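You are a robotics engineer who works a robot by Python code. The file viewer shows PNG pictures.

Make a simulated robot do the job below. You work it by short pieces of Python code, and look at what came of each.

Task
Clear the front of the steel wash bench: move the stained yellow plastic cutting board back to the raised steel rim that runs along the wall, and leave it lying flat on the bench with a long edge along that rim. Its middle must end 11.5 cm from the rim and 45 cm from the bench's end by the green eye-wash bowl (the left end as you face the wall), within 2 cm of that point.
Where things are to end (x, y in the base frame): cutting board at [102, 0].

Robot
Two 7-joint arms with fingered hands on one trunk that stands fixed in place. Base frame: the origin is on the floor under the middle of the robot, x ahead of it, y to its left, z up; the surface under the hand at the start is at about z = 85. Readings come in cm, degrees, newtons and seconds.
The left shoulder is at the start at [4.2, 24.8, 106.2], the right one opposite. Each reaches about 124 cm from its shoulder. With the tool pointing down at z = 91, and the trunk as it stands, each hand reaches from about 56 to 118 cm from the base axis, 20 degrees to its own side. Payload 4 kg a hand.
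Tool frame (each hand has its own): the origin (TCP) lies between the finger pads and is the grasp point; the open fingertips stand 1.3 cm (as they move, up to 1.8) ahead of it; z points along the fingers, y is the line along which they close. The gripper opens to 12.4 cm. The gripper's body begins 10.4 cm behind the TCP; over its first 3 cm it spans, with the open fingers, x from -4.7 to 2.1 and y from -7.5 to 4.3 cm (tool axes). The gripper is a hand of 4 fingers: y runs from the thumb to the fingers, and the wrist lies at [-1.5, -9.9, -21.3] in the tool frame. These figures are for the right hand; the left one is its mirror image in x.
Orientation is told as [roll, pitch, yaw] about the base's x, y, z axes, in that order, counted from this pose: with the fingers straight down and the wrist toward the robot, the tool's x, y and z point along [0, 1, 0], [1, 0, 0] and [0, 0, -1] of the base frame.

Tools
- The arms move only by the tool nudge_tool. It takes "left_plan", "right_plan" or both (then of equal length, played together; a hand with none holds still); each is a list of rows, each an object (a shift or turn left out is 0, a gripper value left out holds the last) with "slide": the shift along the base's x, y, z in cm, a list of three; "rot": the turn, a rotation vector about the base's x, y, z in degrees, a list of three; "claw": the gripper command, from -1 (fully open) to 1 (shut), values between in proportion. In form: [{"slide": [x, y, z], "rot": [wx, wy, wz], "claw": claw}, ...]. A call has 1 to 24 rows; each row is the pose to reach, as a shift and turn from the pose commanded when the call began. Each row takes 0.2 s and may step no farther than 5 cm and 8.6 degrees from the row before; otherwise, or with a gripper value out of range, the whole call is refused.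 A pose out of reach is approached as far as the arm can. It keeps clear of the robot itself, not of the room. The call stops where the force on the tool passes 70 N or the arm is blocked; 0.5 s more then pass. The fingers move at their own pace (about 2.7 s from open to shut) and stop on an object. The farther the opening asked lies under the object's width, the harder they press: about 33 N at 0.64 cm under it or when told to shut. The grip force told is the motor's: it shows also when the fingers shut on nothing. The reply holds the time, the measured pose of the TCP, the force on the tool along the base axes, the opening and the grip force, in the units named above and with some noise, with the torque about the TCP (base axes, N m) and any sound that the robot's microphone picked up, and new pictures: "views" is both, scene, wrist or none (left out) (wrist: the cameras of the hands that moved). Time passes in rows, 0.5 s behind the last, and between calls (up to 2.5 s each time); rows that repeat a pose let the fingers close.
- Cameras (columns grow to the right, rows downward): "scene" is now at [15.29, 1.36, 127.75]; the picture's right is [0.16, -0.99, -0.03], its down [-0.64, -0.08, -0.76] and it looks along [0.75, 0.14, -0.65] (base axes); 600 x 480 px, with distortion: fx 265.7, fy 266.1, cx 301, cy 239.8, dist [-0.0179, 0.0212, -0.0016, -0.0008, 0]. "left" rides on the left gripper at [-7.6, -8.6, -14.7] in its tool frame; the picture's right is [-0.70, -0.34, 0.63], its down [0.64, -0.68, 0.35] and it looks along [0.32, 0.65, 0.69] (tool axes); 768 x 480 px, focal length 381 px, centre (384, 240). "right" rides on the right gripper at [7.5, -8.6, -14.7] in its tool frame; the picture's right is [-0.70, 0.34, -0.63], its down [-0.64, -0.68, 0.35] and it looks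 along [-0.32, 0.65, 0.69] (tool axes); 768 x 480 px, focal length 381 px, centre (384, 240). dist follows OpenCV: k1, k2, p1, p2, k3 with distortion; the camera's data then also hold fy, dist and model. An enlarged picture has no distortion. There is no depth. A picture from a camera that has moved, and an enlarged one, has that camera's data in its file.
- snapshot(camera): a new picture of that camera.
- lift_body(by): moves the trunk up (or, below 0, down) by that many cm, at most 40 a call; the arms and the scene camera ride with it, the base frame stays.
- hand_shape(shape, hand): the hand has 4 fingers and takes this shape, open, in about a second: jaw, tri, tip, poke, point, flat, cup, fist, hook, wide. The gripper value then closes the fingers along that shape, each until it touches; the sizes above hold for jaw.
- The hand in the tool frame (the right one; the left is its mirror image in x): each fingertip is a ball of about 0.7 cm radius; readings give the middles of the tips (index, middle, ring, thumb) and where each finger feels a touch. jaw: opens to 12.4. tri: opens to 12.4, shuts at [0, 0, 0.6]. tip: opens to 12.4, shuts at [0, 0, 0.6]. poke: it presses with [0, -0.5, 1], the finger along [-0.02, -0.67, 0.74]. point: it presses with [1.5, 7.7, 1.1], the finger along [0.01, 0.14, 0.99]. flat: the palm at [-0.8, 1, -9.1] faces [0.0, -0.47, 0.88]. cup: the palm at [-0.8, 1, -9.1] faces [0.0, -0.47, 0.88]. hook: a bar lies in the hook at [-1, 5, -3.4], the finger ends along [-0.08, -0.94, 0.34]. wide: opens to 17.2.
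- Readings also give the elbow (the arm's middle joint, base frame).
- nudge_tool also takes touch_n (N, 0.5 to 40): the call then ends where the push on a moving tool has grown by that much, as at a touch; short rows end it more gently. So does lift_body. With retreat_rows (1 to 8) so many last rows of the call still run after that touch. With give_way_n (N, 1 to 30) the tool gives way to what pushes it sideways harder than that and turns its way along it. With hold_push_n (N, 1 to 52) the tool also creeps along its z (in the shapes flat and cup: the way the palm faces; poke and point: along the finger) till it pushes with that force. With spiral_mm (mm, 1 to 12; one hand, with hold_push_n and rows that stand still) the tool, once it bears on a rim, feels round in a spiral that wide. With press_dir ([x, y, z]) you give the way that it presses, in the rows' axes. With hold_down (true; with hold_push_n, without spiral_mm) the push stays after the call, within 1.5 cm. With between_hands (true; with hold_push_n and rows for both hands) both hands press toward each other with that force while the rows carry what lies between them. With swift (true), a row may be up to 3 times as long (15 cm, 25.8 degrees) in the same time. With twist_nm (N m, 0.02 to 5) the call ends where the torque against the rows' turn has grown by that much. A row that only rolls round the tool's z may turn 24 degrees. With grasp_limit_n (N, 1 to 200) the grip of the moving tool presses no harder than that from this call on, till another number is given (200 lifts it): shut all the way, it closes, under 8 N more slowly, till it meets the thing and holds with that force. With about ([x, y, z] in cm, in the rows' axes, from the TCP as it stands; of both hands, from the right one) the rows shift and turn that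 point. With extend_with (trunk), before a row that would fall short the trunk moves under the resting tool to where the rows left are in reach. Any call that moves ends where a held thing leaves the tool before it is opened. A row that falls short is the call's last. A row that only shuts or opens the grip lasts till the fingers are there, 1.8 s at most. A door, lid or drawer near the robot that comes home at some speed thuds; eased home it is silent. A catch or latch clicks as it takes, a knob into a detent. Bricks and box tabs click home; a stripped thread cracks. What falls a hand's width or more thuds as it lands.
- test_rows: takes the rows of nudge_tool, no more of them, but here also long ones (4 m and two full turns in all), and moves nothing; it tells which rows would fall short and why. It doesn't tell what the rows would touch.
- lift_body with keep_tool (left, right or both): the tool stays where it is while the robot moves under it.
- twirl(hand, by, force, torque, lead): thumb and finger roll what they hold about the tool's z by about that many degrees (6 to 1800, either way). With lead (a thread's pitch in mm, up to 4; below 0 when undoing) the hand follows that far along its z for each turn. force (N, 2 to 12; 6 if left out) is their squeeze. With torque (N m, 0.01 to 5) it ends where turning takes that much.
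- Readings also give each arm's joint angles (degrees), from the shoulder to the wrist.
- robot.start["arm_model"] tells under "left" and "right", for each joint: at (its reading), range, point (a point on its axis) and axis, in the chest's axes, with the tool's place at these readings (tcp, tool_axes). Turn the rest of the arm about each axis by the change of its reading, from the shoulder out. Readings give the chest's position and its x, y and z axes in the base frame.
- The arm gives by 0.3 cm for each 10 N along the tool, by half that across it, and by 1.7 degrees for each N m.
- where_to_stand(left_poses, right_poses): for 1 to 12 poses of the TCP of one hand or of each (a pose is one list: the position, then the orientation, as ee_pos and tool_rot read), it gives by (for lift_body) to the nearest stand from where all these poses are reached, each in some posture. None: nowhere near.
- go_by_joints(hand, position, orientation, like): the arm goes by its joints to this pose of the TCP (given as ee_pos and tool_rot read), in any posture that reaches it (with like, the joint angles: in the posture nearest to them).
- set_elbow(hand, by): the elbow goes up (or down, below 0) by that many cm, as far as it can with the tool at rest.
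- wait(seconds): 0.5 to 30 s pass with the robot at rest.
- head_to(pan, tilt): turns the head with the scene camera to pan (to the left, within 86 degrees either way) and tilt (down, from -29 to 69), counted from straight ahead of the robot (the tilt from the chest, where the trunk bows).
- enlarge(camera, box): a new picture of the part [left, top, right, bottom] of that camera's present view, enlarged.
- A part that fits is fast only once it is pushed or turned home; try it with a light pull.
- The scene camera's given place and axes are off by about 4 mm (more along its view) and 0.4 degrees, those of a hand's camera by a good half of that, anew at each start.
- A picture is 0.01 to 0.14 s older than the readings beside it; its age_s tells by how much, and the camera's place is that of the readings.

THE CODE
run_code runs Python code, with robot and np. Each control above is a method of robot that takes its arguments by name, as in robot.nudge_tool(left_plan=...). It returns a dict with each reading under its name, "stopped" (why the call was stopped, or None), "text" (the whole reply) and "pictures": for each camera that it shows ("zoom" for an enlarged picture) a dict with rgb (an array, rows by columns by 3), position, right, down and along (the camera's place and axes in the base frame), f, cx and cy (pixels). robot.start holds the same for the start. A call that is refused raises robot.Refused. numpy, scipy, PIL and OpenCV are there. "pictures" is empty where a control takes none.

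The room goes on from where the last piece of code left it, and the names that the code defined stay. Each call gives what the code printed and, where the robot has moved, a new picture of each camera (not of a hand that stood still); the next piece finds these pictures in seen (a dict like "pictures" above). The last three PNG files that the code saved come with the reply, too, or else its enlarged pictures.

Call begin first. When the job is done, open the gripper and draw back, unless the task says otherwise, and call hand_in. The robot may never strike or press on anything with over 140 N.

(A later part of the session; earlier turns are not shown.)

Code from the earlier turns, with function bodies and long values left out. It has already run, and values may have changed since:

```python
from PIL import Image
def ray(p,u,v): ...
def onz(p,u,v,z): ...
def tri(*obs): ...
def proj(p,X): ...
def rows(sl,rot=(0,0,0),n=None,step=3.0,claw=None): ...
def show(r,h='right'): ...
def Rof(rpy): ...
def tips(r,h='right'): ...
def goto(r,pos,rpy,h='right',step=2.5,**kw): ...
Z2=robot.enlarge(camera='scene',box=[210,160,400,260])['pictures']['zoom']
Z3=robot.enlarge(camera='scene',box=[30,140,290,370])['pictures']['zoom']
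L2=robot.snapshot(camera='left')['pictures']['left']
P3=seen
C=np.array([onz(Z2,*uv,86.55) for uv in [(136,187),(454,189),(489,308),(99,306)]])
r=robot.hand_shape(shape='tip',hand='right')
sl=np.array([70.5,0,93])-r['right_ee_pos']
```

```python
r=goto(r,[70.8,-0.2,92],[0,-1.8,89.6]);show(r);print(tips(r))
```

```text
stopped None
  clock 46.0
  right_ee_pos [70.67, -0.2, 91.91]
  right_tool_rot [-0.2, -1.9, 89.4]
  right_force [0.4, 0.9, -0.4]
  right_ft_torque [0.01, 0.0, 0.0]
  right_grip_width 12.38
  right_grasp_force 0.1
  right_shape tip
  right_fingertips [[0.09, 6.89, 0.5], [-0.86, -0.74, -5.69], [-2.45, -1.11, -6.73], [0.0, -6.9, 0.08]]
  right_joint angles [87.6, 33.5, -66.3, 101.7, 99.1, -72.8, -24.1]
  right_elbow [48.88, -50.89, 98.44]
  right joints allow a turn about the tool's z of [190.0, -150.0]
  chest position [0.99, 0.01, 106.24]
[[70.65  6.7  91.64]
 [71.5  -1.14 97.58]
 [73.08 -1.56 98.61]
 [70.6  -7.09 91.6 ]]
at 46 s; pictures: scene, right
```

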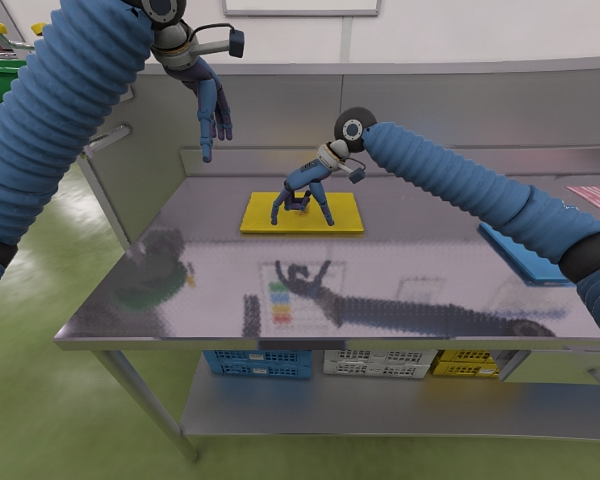

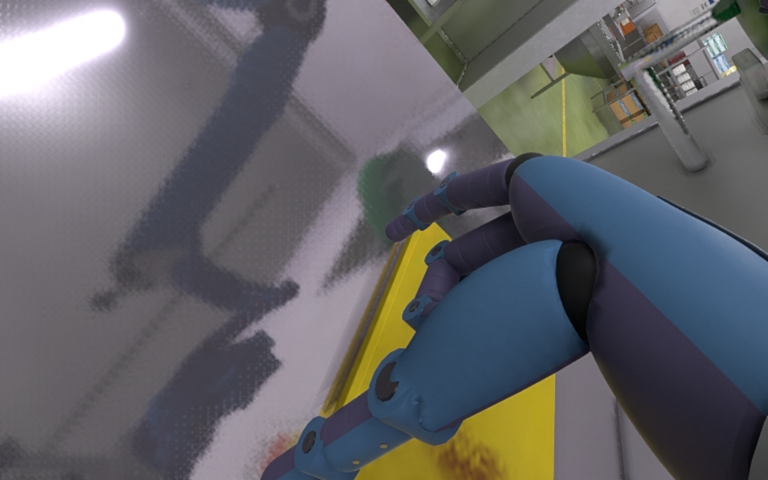

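```python
r=robot.set_elbow(hand='right',by=5)
r=robot.nudge_tool(right_plan=rows([0,0,-4.4],step=1.2))
r=robot.nudge_tool(right_plan=rows([0,0,-2.2],step=0.2),touch_n=3)
show(r);print(tips(r))
assert 85.7<r['right_ee_pos'][2]<86.4
r=robot.nudge_tool(right_plan=rows([0,0,0.3],n=1))
r=robot.nudge_tool(right_plan=rows([8,0,0],step=0.4),touch_n=15)
show(r);print(tips(r))
```

```text
stopped stopped in row 11 (right hand): the force on the tool changed by as much as was asked; the commanded pose now lies on the row's line, as far along as the tool got
  clock 51.0
  right_ee_pos [70.78, -0.19, 85.99]
  right_tool_rot [-0.2, -1.7, 89.4]
  right_force [-0.2, 0.1, 2.6]
  right_ft_torque [-0.14, 0.01, -0.05]
  right_grip_width 12.39
  right_grasp_force 0.1
  right_shape tip
  right_fingertips [[0.09, 6.89, 0.5], [-0.86, -0.74, -5.69], [-2.45, -1.11, -6.73], [0.0, -6.9, 0.08]]
  right_touch [None, None, None, [-0.04, -6.93, 0.82]]
  right_joint angles [90.5, 35.9, -77.6, 102.1, 101.3, -63.3, -27.1]
  right_elbow [48.02, -52.48, 100.52]
  right joints allow a turn about the tool's z of [190.0, -150.0]
  chest position [0.76, 0.04, 106.56]
[[70.76  6.71 85.69]
 [71.61 -1.11 91.66]
 [73.19 -1.52 92.69]
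 [70.71 -7.08 85.71]]
stopped None
  clock 56.1
  right_ee_pos [78.64, -0.28, 86.24]
  right_tool_rot [-0.1, -2.0, 89.3]
  right_force [-1.9, -0.5, 0.1]
  right_ft_torque [0.02, 0.01, -0.02]
  right_grip_width 11.56
  right_grasp_force 0.0
  right_shape tip
  right_fingertips [[0.05, 6.95, 0.48], [-0.86, -0.74, -5.69], [-2.45, -1.11, -6.73], [-0.01, -6.59, 0.23]]
  right_touch [[-0.66, 6.92, 0.54], None, None, [-0.69, -6.5, -0.01]]
  right_joint angles [90.5, 30.9, -76.1, 89.2, 104.0, -66.6, -35.5]
  right_elbow [50.09, -48.6, 100.62]
  right joints allow a turn about the tool's z of [200.0, -140.0]
  chest position [0.78, 0.05, 106.56]
[[78.68  6.68 86.  ]
 [79.48 -1.23 91.9 ]
 [81.06 -1.65 92.93]
 [78.57 -6.86 85.78]]
at 56 s; pictures: scene, right
```

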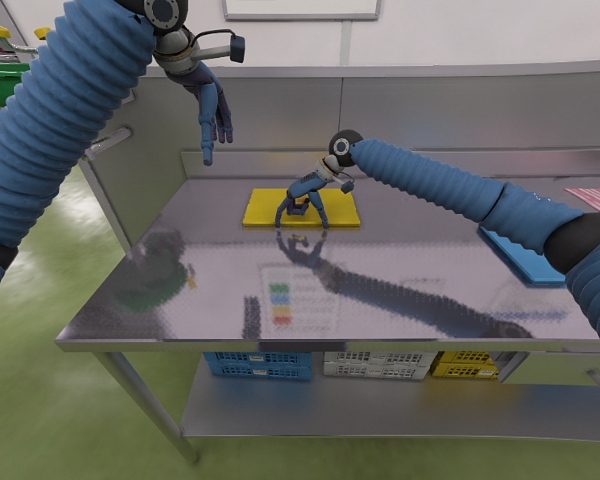

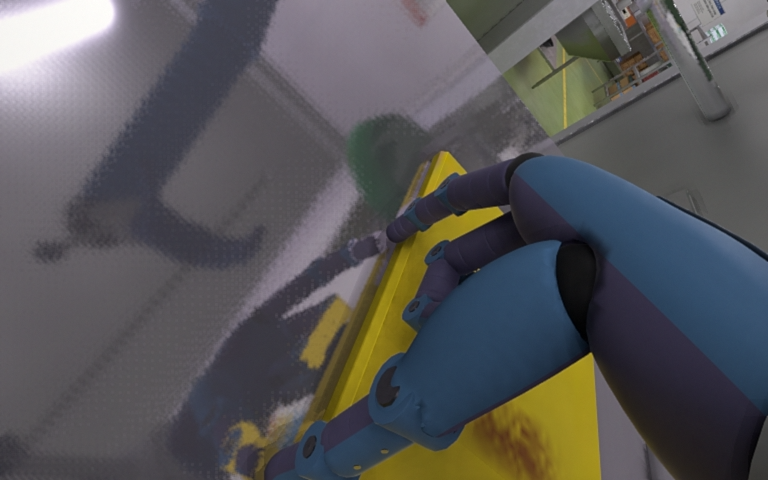

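```python
r=robot.nudge_tool(right_plan=rows([9.5,0,0],step=0.4),touch_n=10)
show(r);print(tips(r))
Z4=robot.enlarge(camera='scene',box=[235,145,365,235])['pictures']['zoom']
L4=robot.snapshot(camera='left')['pictures']['left']
Image.fromarray(Z4['rgb']).save('z4.png');Image.fromarray(L4['rgb']).save('l4.png')
```

```text
stopped None
  clock 62.6
  right_ee_pos [88.05, -0.19, 86.09]
  right_tool_rot [-0.1, -1.9, 89.3]
  right_force [-3.5, 0.7, 0.6]
  right_ft_torque [-0.05, 0.03, 0.01]
  right_grip_width 10.78
  right_grasp_force 0.0
  right_shape tip
  right_fingertips [[-0.01, 7.02, 0.49], [-0.86, -0.74, -5.69], [-2.45, -1.11, -6.73], [0.05, -6.41, 0.26]]
  right_touch [[-0.65, 7.04, 0.57], None, None, [-0.34, -6.42, 0.3]]
  right_joint angles [91.1, 23.5, -74.9, 70.9, 106.5, -70.8, -46.4]
  right_elbow [53.07, -42.15, 101.23]
  right joints allow a turn about the tool's z of [220.0, -110.0]
  chest position [0.87, 0.25, 106.9]
[[88.15  6.84 85.83]
 [88.89 -1.13 91.75]
 [90.47 -1.55 92.78]
 [87.92 -6.59 85.62]]
at 63 s; pictures: scene, right, z4.png, l4.png
```

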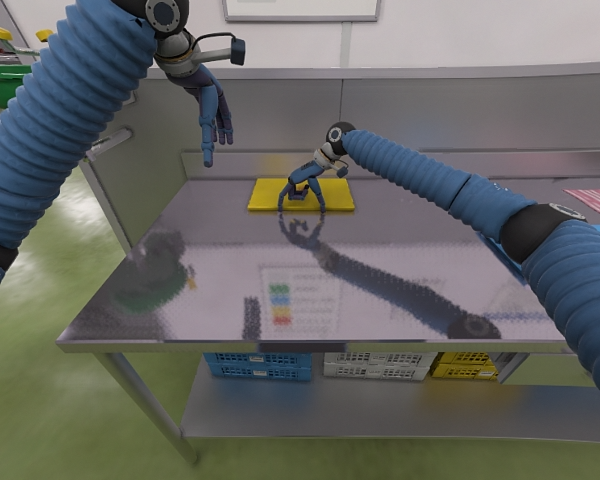

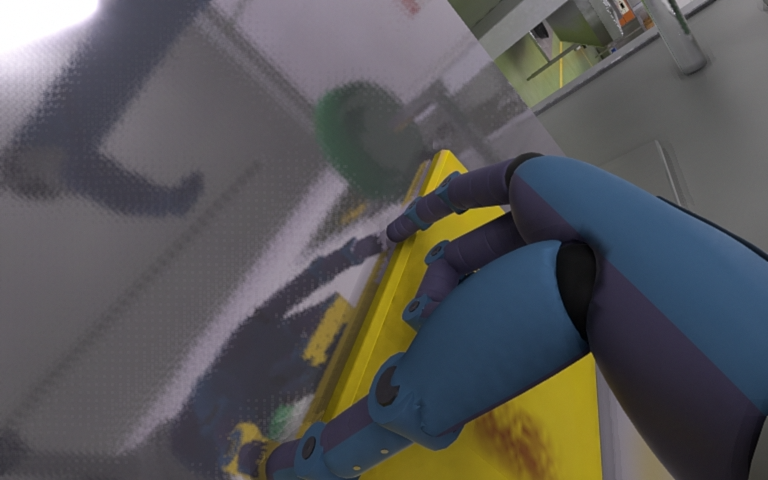

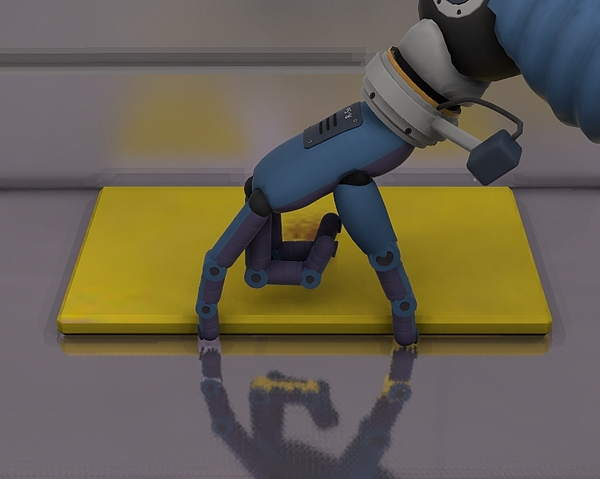

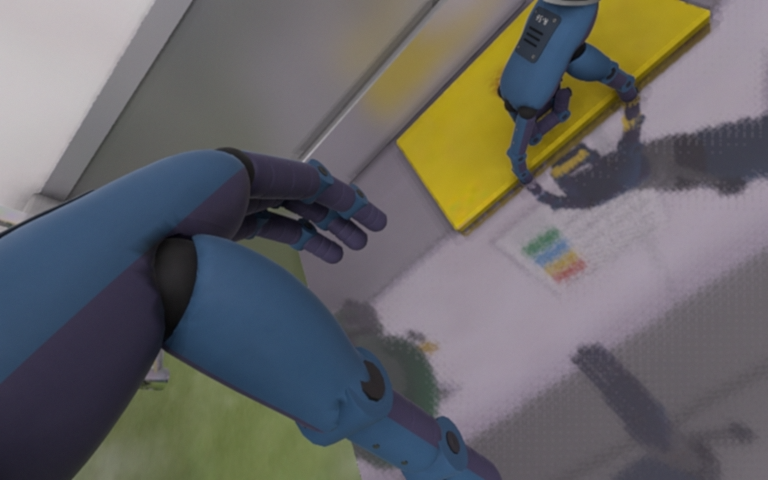

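```python
C=np.array([onz(Z4,*uv,86.55) for uv in [(102,187),(511,187),(552,322),(57,321)]]);print(C.round(2),C.mean(0))
print('rim scene',[onz(Z4,*uv,84.97).round(2) for uv in [(10,189),(590,188)]])
print('left cam',[onz(L4,*uv,86.55).round(2) for uv in [(396,142),(456,226),(711,11),(534,2)]])
print('rim left',[onz(L4,*uv,84.97).round(2) for uv in [(352,181),(395,139)]])
```

```text
[[109.36  16.76  86.55]
 [109.46 -16.7   86.55]
 [ 87.69 -16.57  86.55]
 [ 87.74  16.92  86.55]] [98.56329266  0.10179568 86.55      ]
rim scene [array([112.47,  25.11,  84.97]), array([112.81, -24.  ,  84.97])]
left cam [array([110.92,  17.09,  86.55]), array([89.53, 16.9 , 86.55]), array([ 88.9 , -16.73,  86.55]), array([110.6 , -10.66,  86.55])]
rim left [array([114.3 ,  28.24,  84.97]), array([113.78,  17.26,  84.97])]
at 63 s; pictures: none, as the robot has not moved
```

```python
r=robot.nudge_tool(right_plan=rows([2.5,0,0.1],step=0.2),touch_n=6)
show(r);print(tips(r))
r=robot.nudge_tool(right_plan=rows([-3,0,0.3],step=0.75)+[{'slide':[-3-0.6*i,0,0.3+2*i]} for i in range(1,8)])
r=goto(r,[84,-8,104],[0,0,0]);show(r)
Z5=robot.enlarge(camera='scene',box=[235,145,365,235])['pictures']['zoom']
L5=robot.snapshot(camera='left')['pictures']['left']
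Image.fromarray(Z5['rgb']).save('z5.png');Image.fromarray(L5['rgb']).save('l5.png')
```

```text
stopped None
  clock 67.9
  right_ee_pos [90.64, -0.13, 86.17]
  right_tool_rot [0.0, -1.9, 89.5]
  right_force [-3.1, 0.2, 0.7]
  right_ft_torque [-0.04, 0.01, -0.01]
  right_grip_width 11.34
  right_grasp_force 0.0
  right_shape tip
  right_fingertips [[-0.03, 6.92, 0.48], [-0.86, -0.74, -5.69], [-2.45, -1.11, -6.73], [-0.03, -6.39, 0.24]]
  right_touch [[-0.52, 6.9, 0.58], None, None, [-0.52, -6.41, 0.21]]
  right_joint angles [91.4, 21.0, -74.1, 65.1, 106.7, -72.3, -49.6]
  right_elbow [53.71, -40.21, 101.34]
  right joints allow a turn about the tool's z of [230.0, -70.0]
  chest position [0.88, 0.26, 106.9]
[[90.73  6.8  85.92]
 [91.49 -1.07 91.83]
 [93.08 -1.48 92.86]
 [90.61 -6.51 85.72]]
stopped None
  clock 74.4
  right_ee_pos [83.9, -7.99, 104.08]
  right_tool_rot [0.1, -0.1, 0.1]
  right_force [0.2, -1.3, -0.5]
  right_ft_torque [0.01, 0.01, -0.03]
  right_grip_width 10.71
  right_grasp_force 0.1
  right_shape tip
  right_fingertips [[0.01, 6.84, 0.49], [-0.86, -0.74, -5.69], [-2.45, -1.11, -6.73], [-0.07, -6.79, 0.13]]
  right_joint angles [114.1, 33.0, -88.9, 94.4, 70.6, -80.4, 62.7]
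  right_elbow [48.28, -49.95, 118.28]
  right joints allow a turn about the tool's z of [140.0, -200.0]
  chest position [0.93, 0.05, 106.5]
at 75 s; pictures: scene, right, z5.png, l5.png
```

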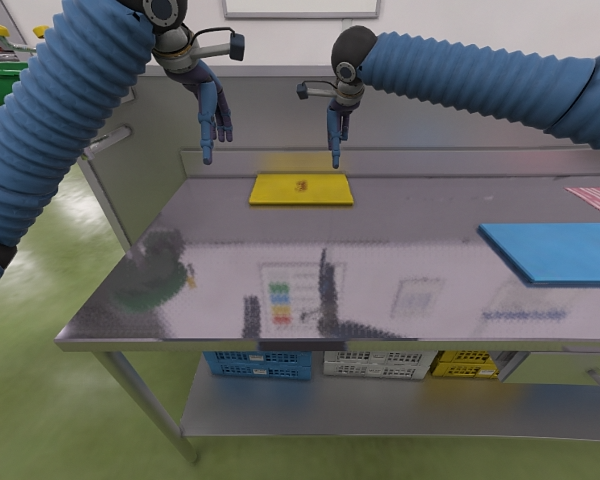

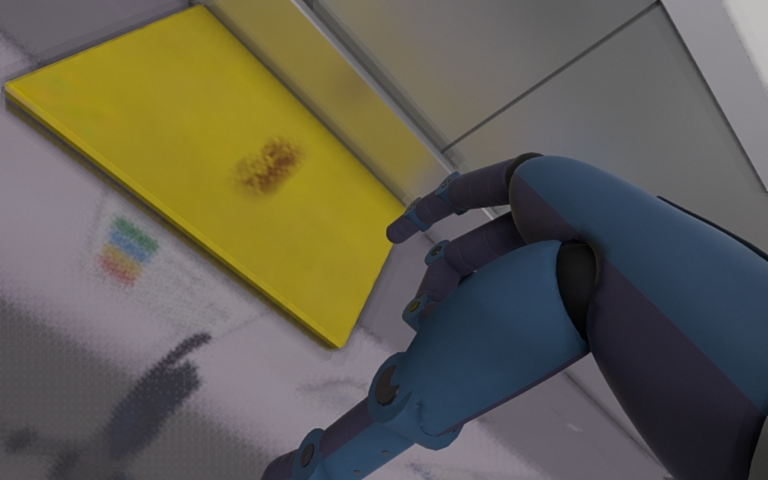

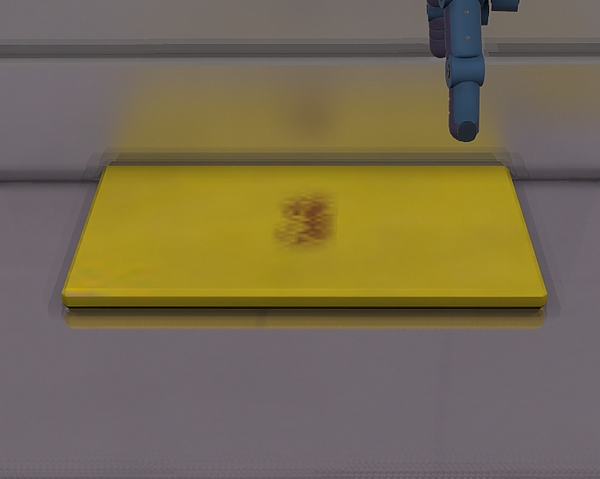

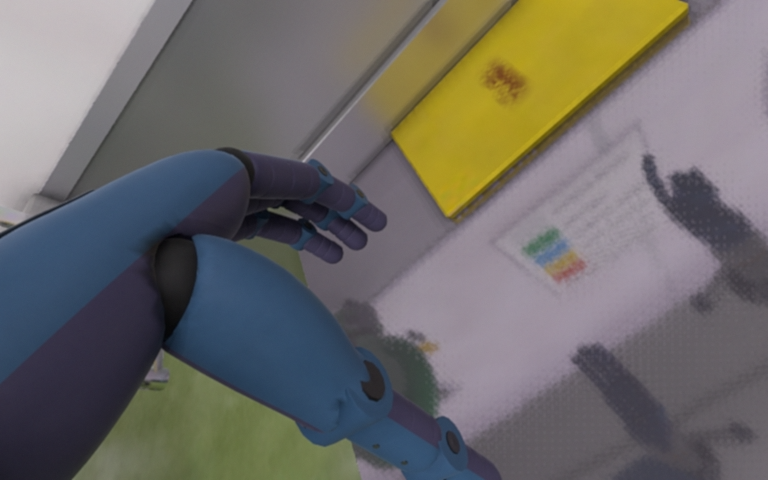

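```python
P5=seen
C=np.array([onz(Z5,*uv,86.55) for uv in [(106,166),(508,166),(547,295),(62,294)]]);print('scene',C.round(2),C.mean(0))
print('rim scene',[onz(Z5,*uv,84.97).round(2) for uv in [(10,182),(590,181)]])
print('left cam',[onz(L5,*uv,86.55).round(2) for uv in [(390,133),(447,214),(688,5),(519,1)]])
print('right cam',[onz(P5['right'],*uv,86.55).round(2) for uv in [(200,4),(4,86),(341,343),(404,206)]])
r=goto(r,[62,-25,107.3],[0,0,0])
r=robot.hand_shape(shape='jaw',hand='right');show(r)
```

```text
scene [[111.99  16.67  86.55]
 [112.04 -16.76  86.55]
 [ 90.28 -16.6   86.55]
 [ 90.36  16.89  86.55]] [1.01166855e+02 4.98455007e-02 8.65500000e+01]
rim scene [array([112.33,  24.95,  84.97]), array([112.61, -23.91,  84.97])]
left cam [array([114.01,  16.99,  86.55]), array([92.18, 16.9 , 86.55]), array([ 91.59, -16.63,  86.55]), array([113.47,  -9.98,  86.55])]
right cam [array([112.78,  16.69,  86.55]), array([91.42, 16.77, 86.55]), array([ 91.51, -16.07,  86.55]), array([112.82, -15.69,  86.55])]
stopped None
  clock 80.5
  right_ee_pos [62.15, -25.3, 107.31]
  right_tool_rot [0.1, -0.1, 0.1]
  right_force [-0.1, -0.1, -0.1]
  right_ft_torque [0.0, -0.03, 0.03]
  right_grip_width 11.09
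  right_grasp_force 0.0
  right_shape jaw
  right_fingertips [[0.81, 6.91, 0.51], [-0.9, 5.9, 0.44], [-2.52, 6.0, 0.04], [0.02, -7.01, 0.16]]
  right_joint angles [119.7, 60.6, -84.2, 125.1, 78.5, -87.4, 64.3]
  right_elbow [30.81, -68.3, 116.61]
  chest position [0.7, -0.02, 106.66]
at 81 s; pictures: scene, right
```

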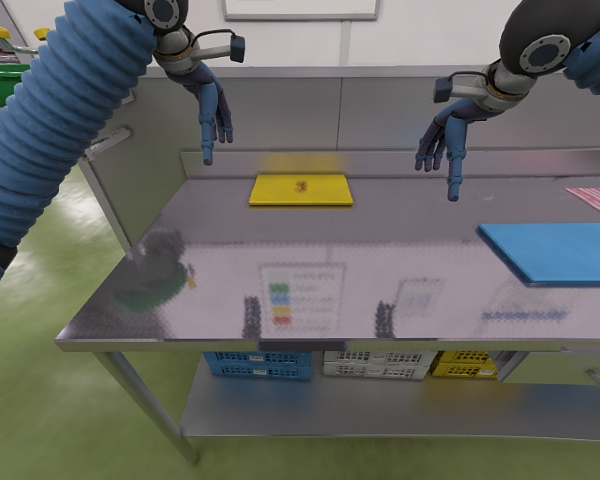

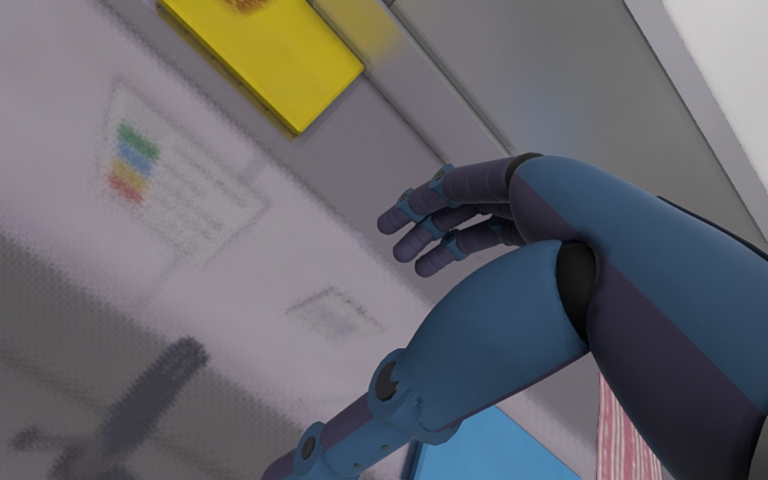

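Request:
hand_in()

```text
Handed in.
```

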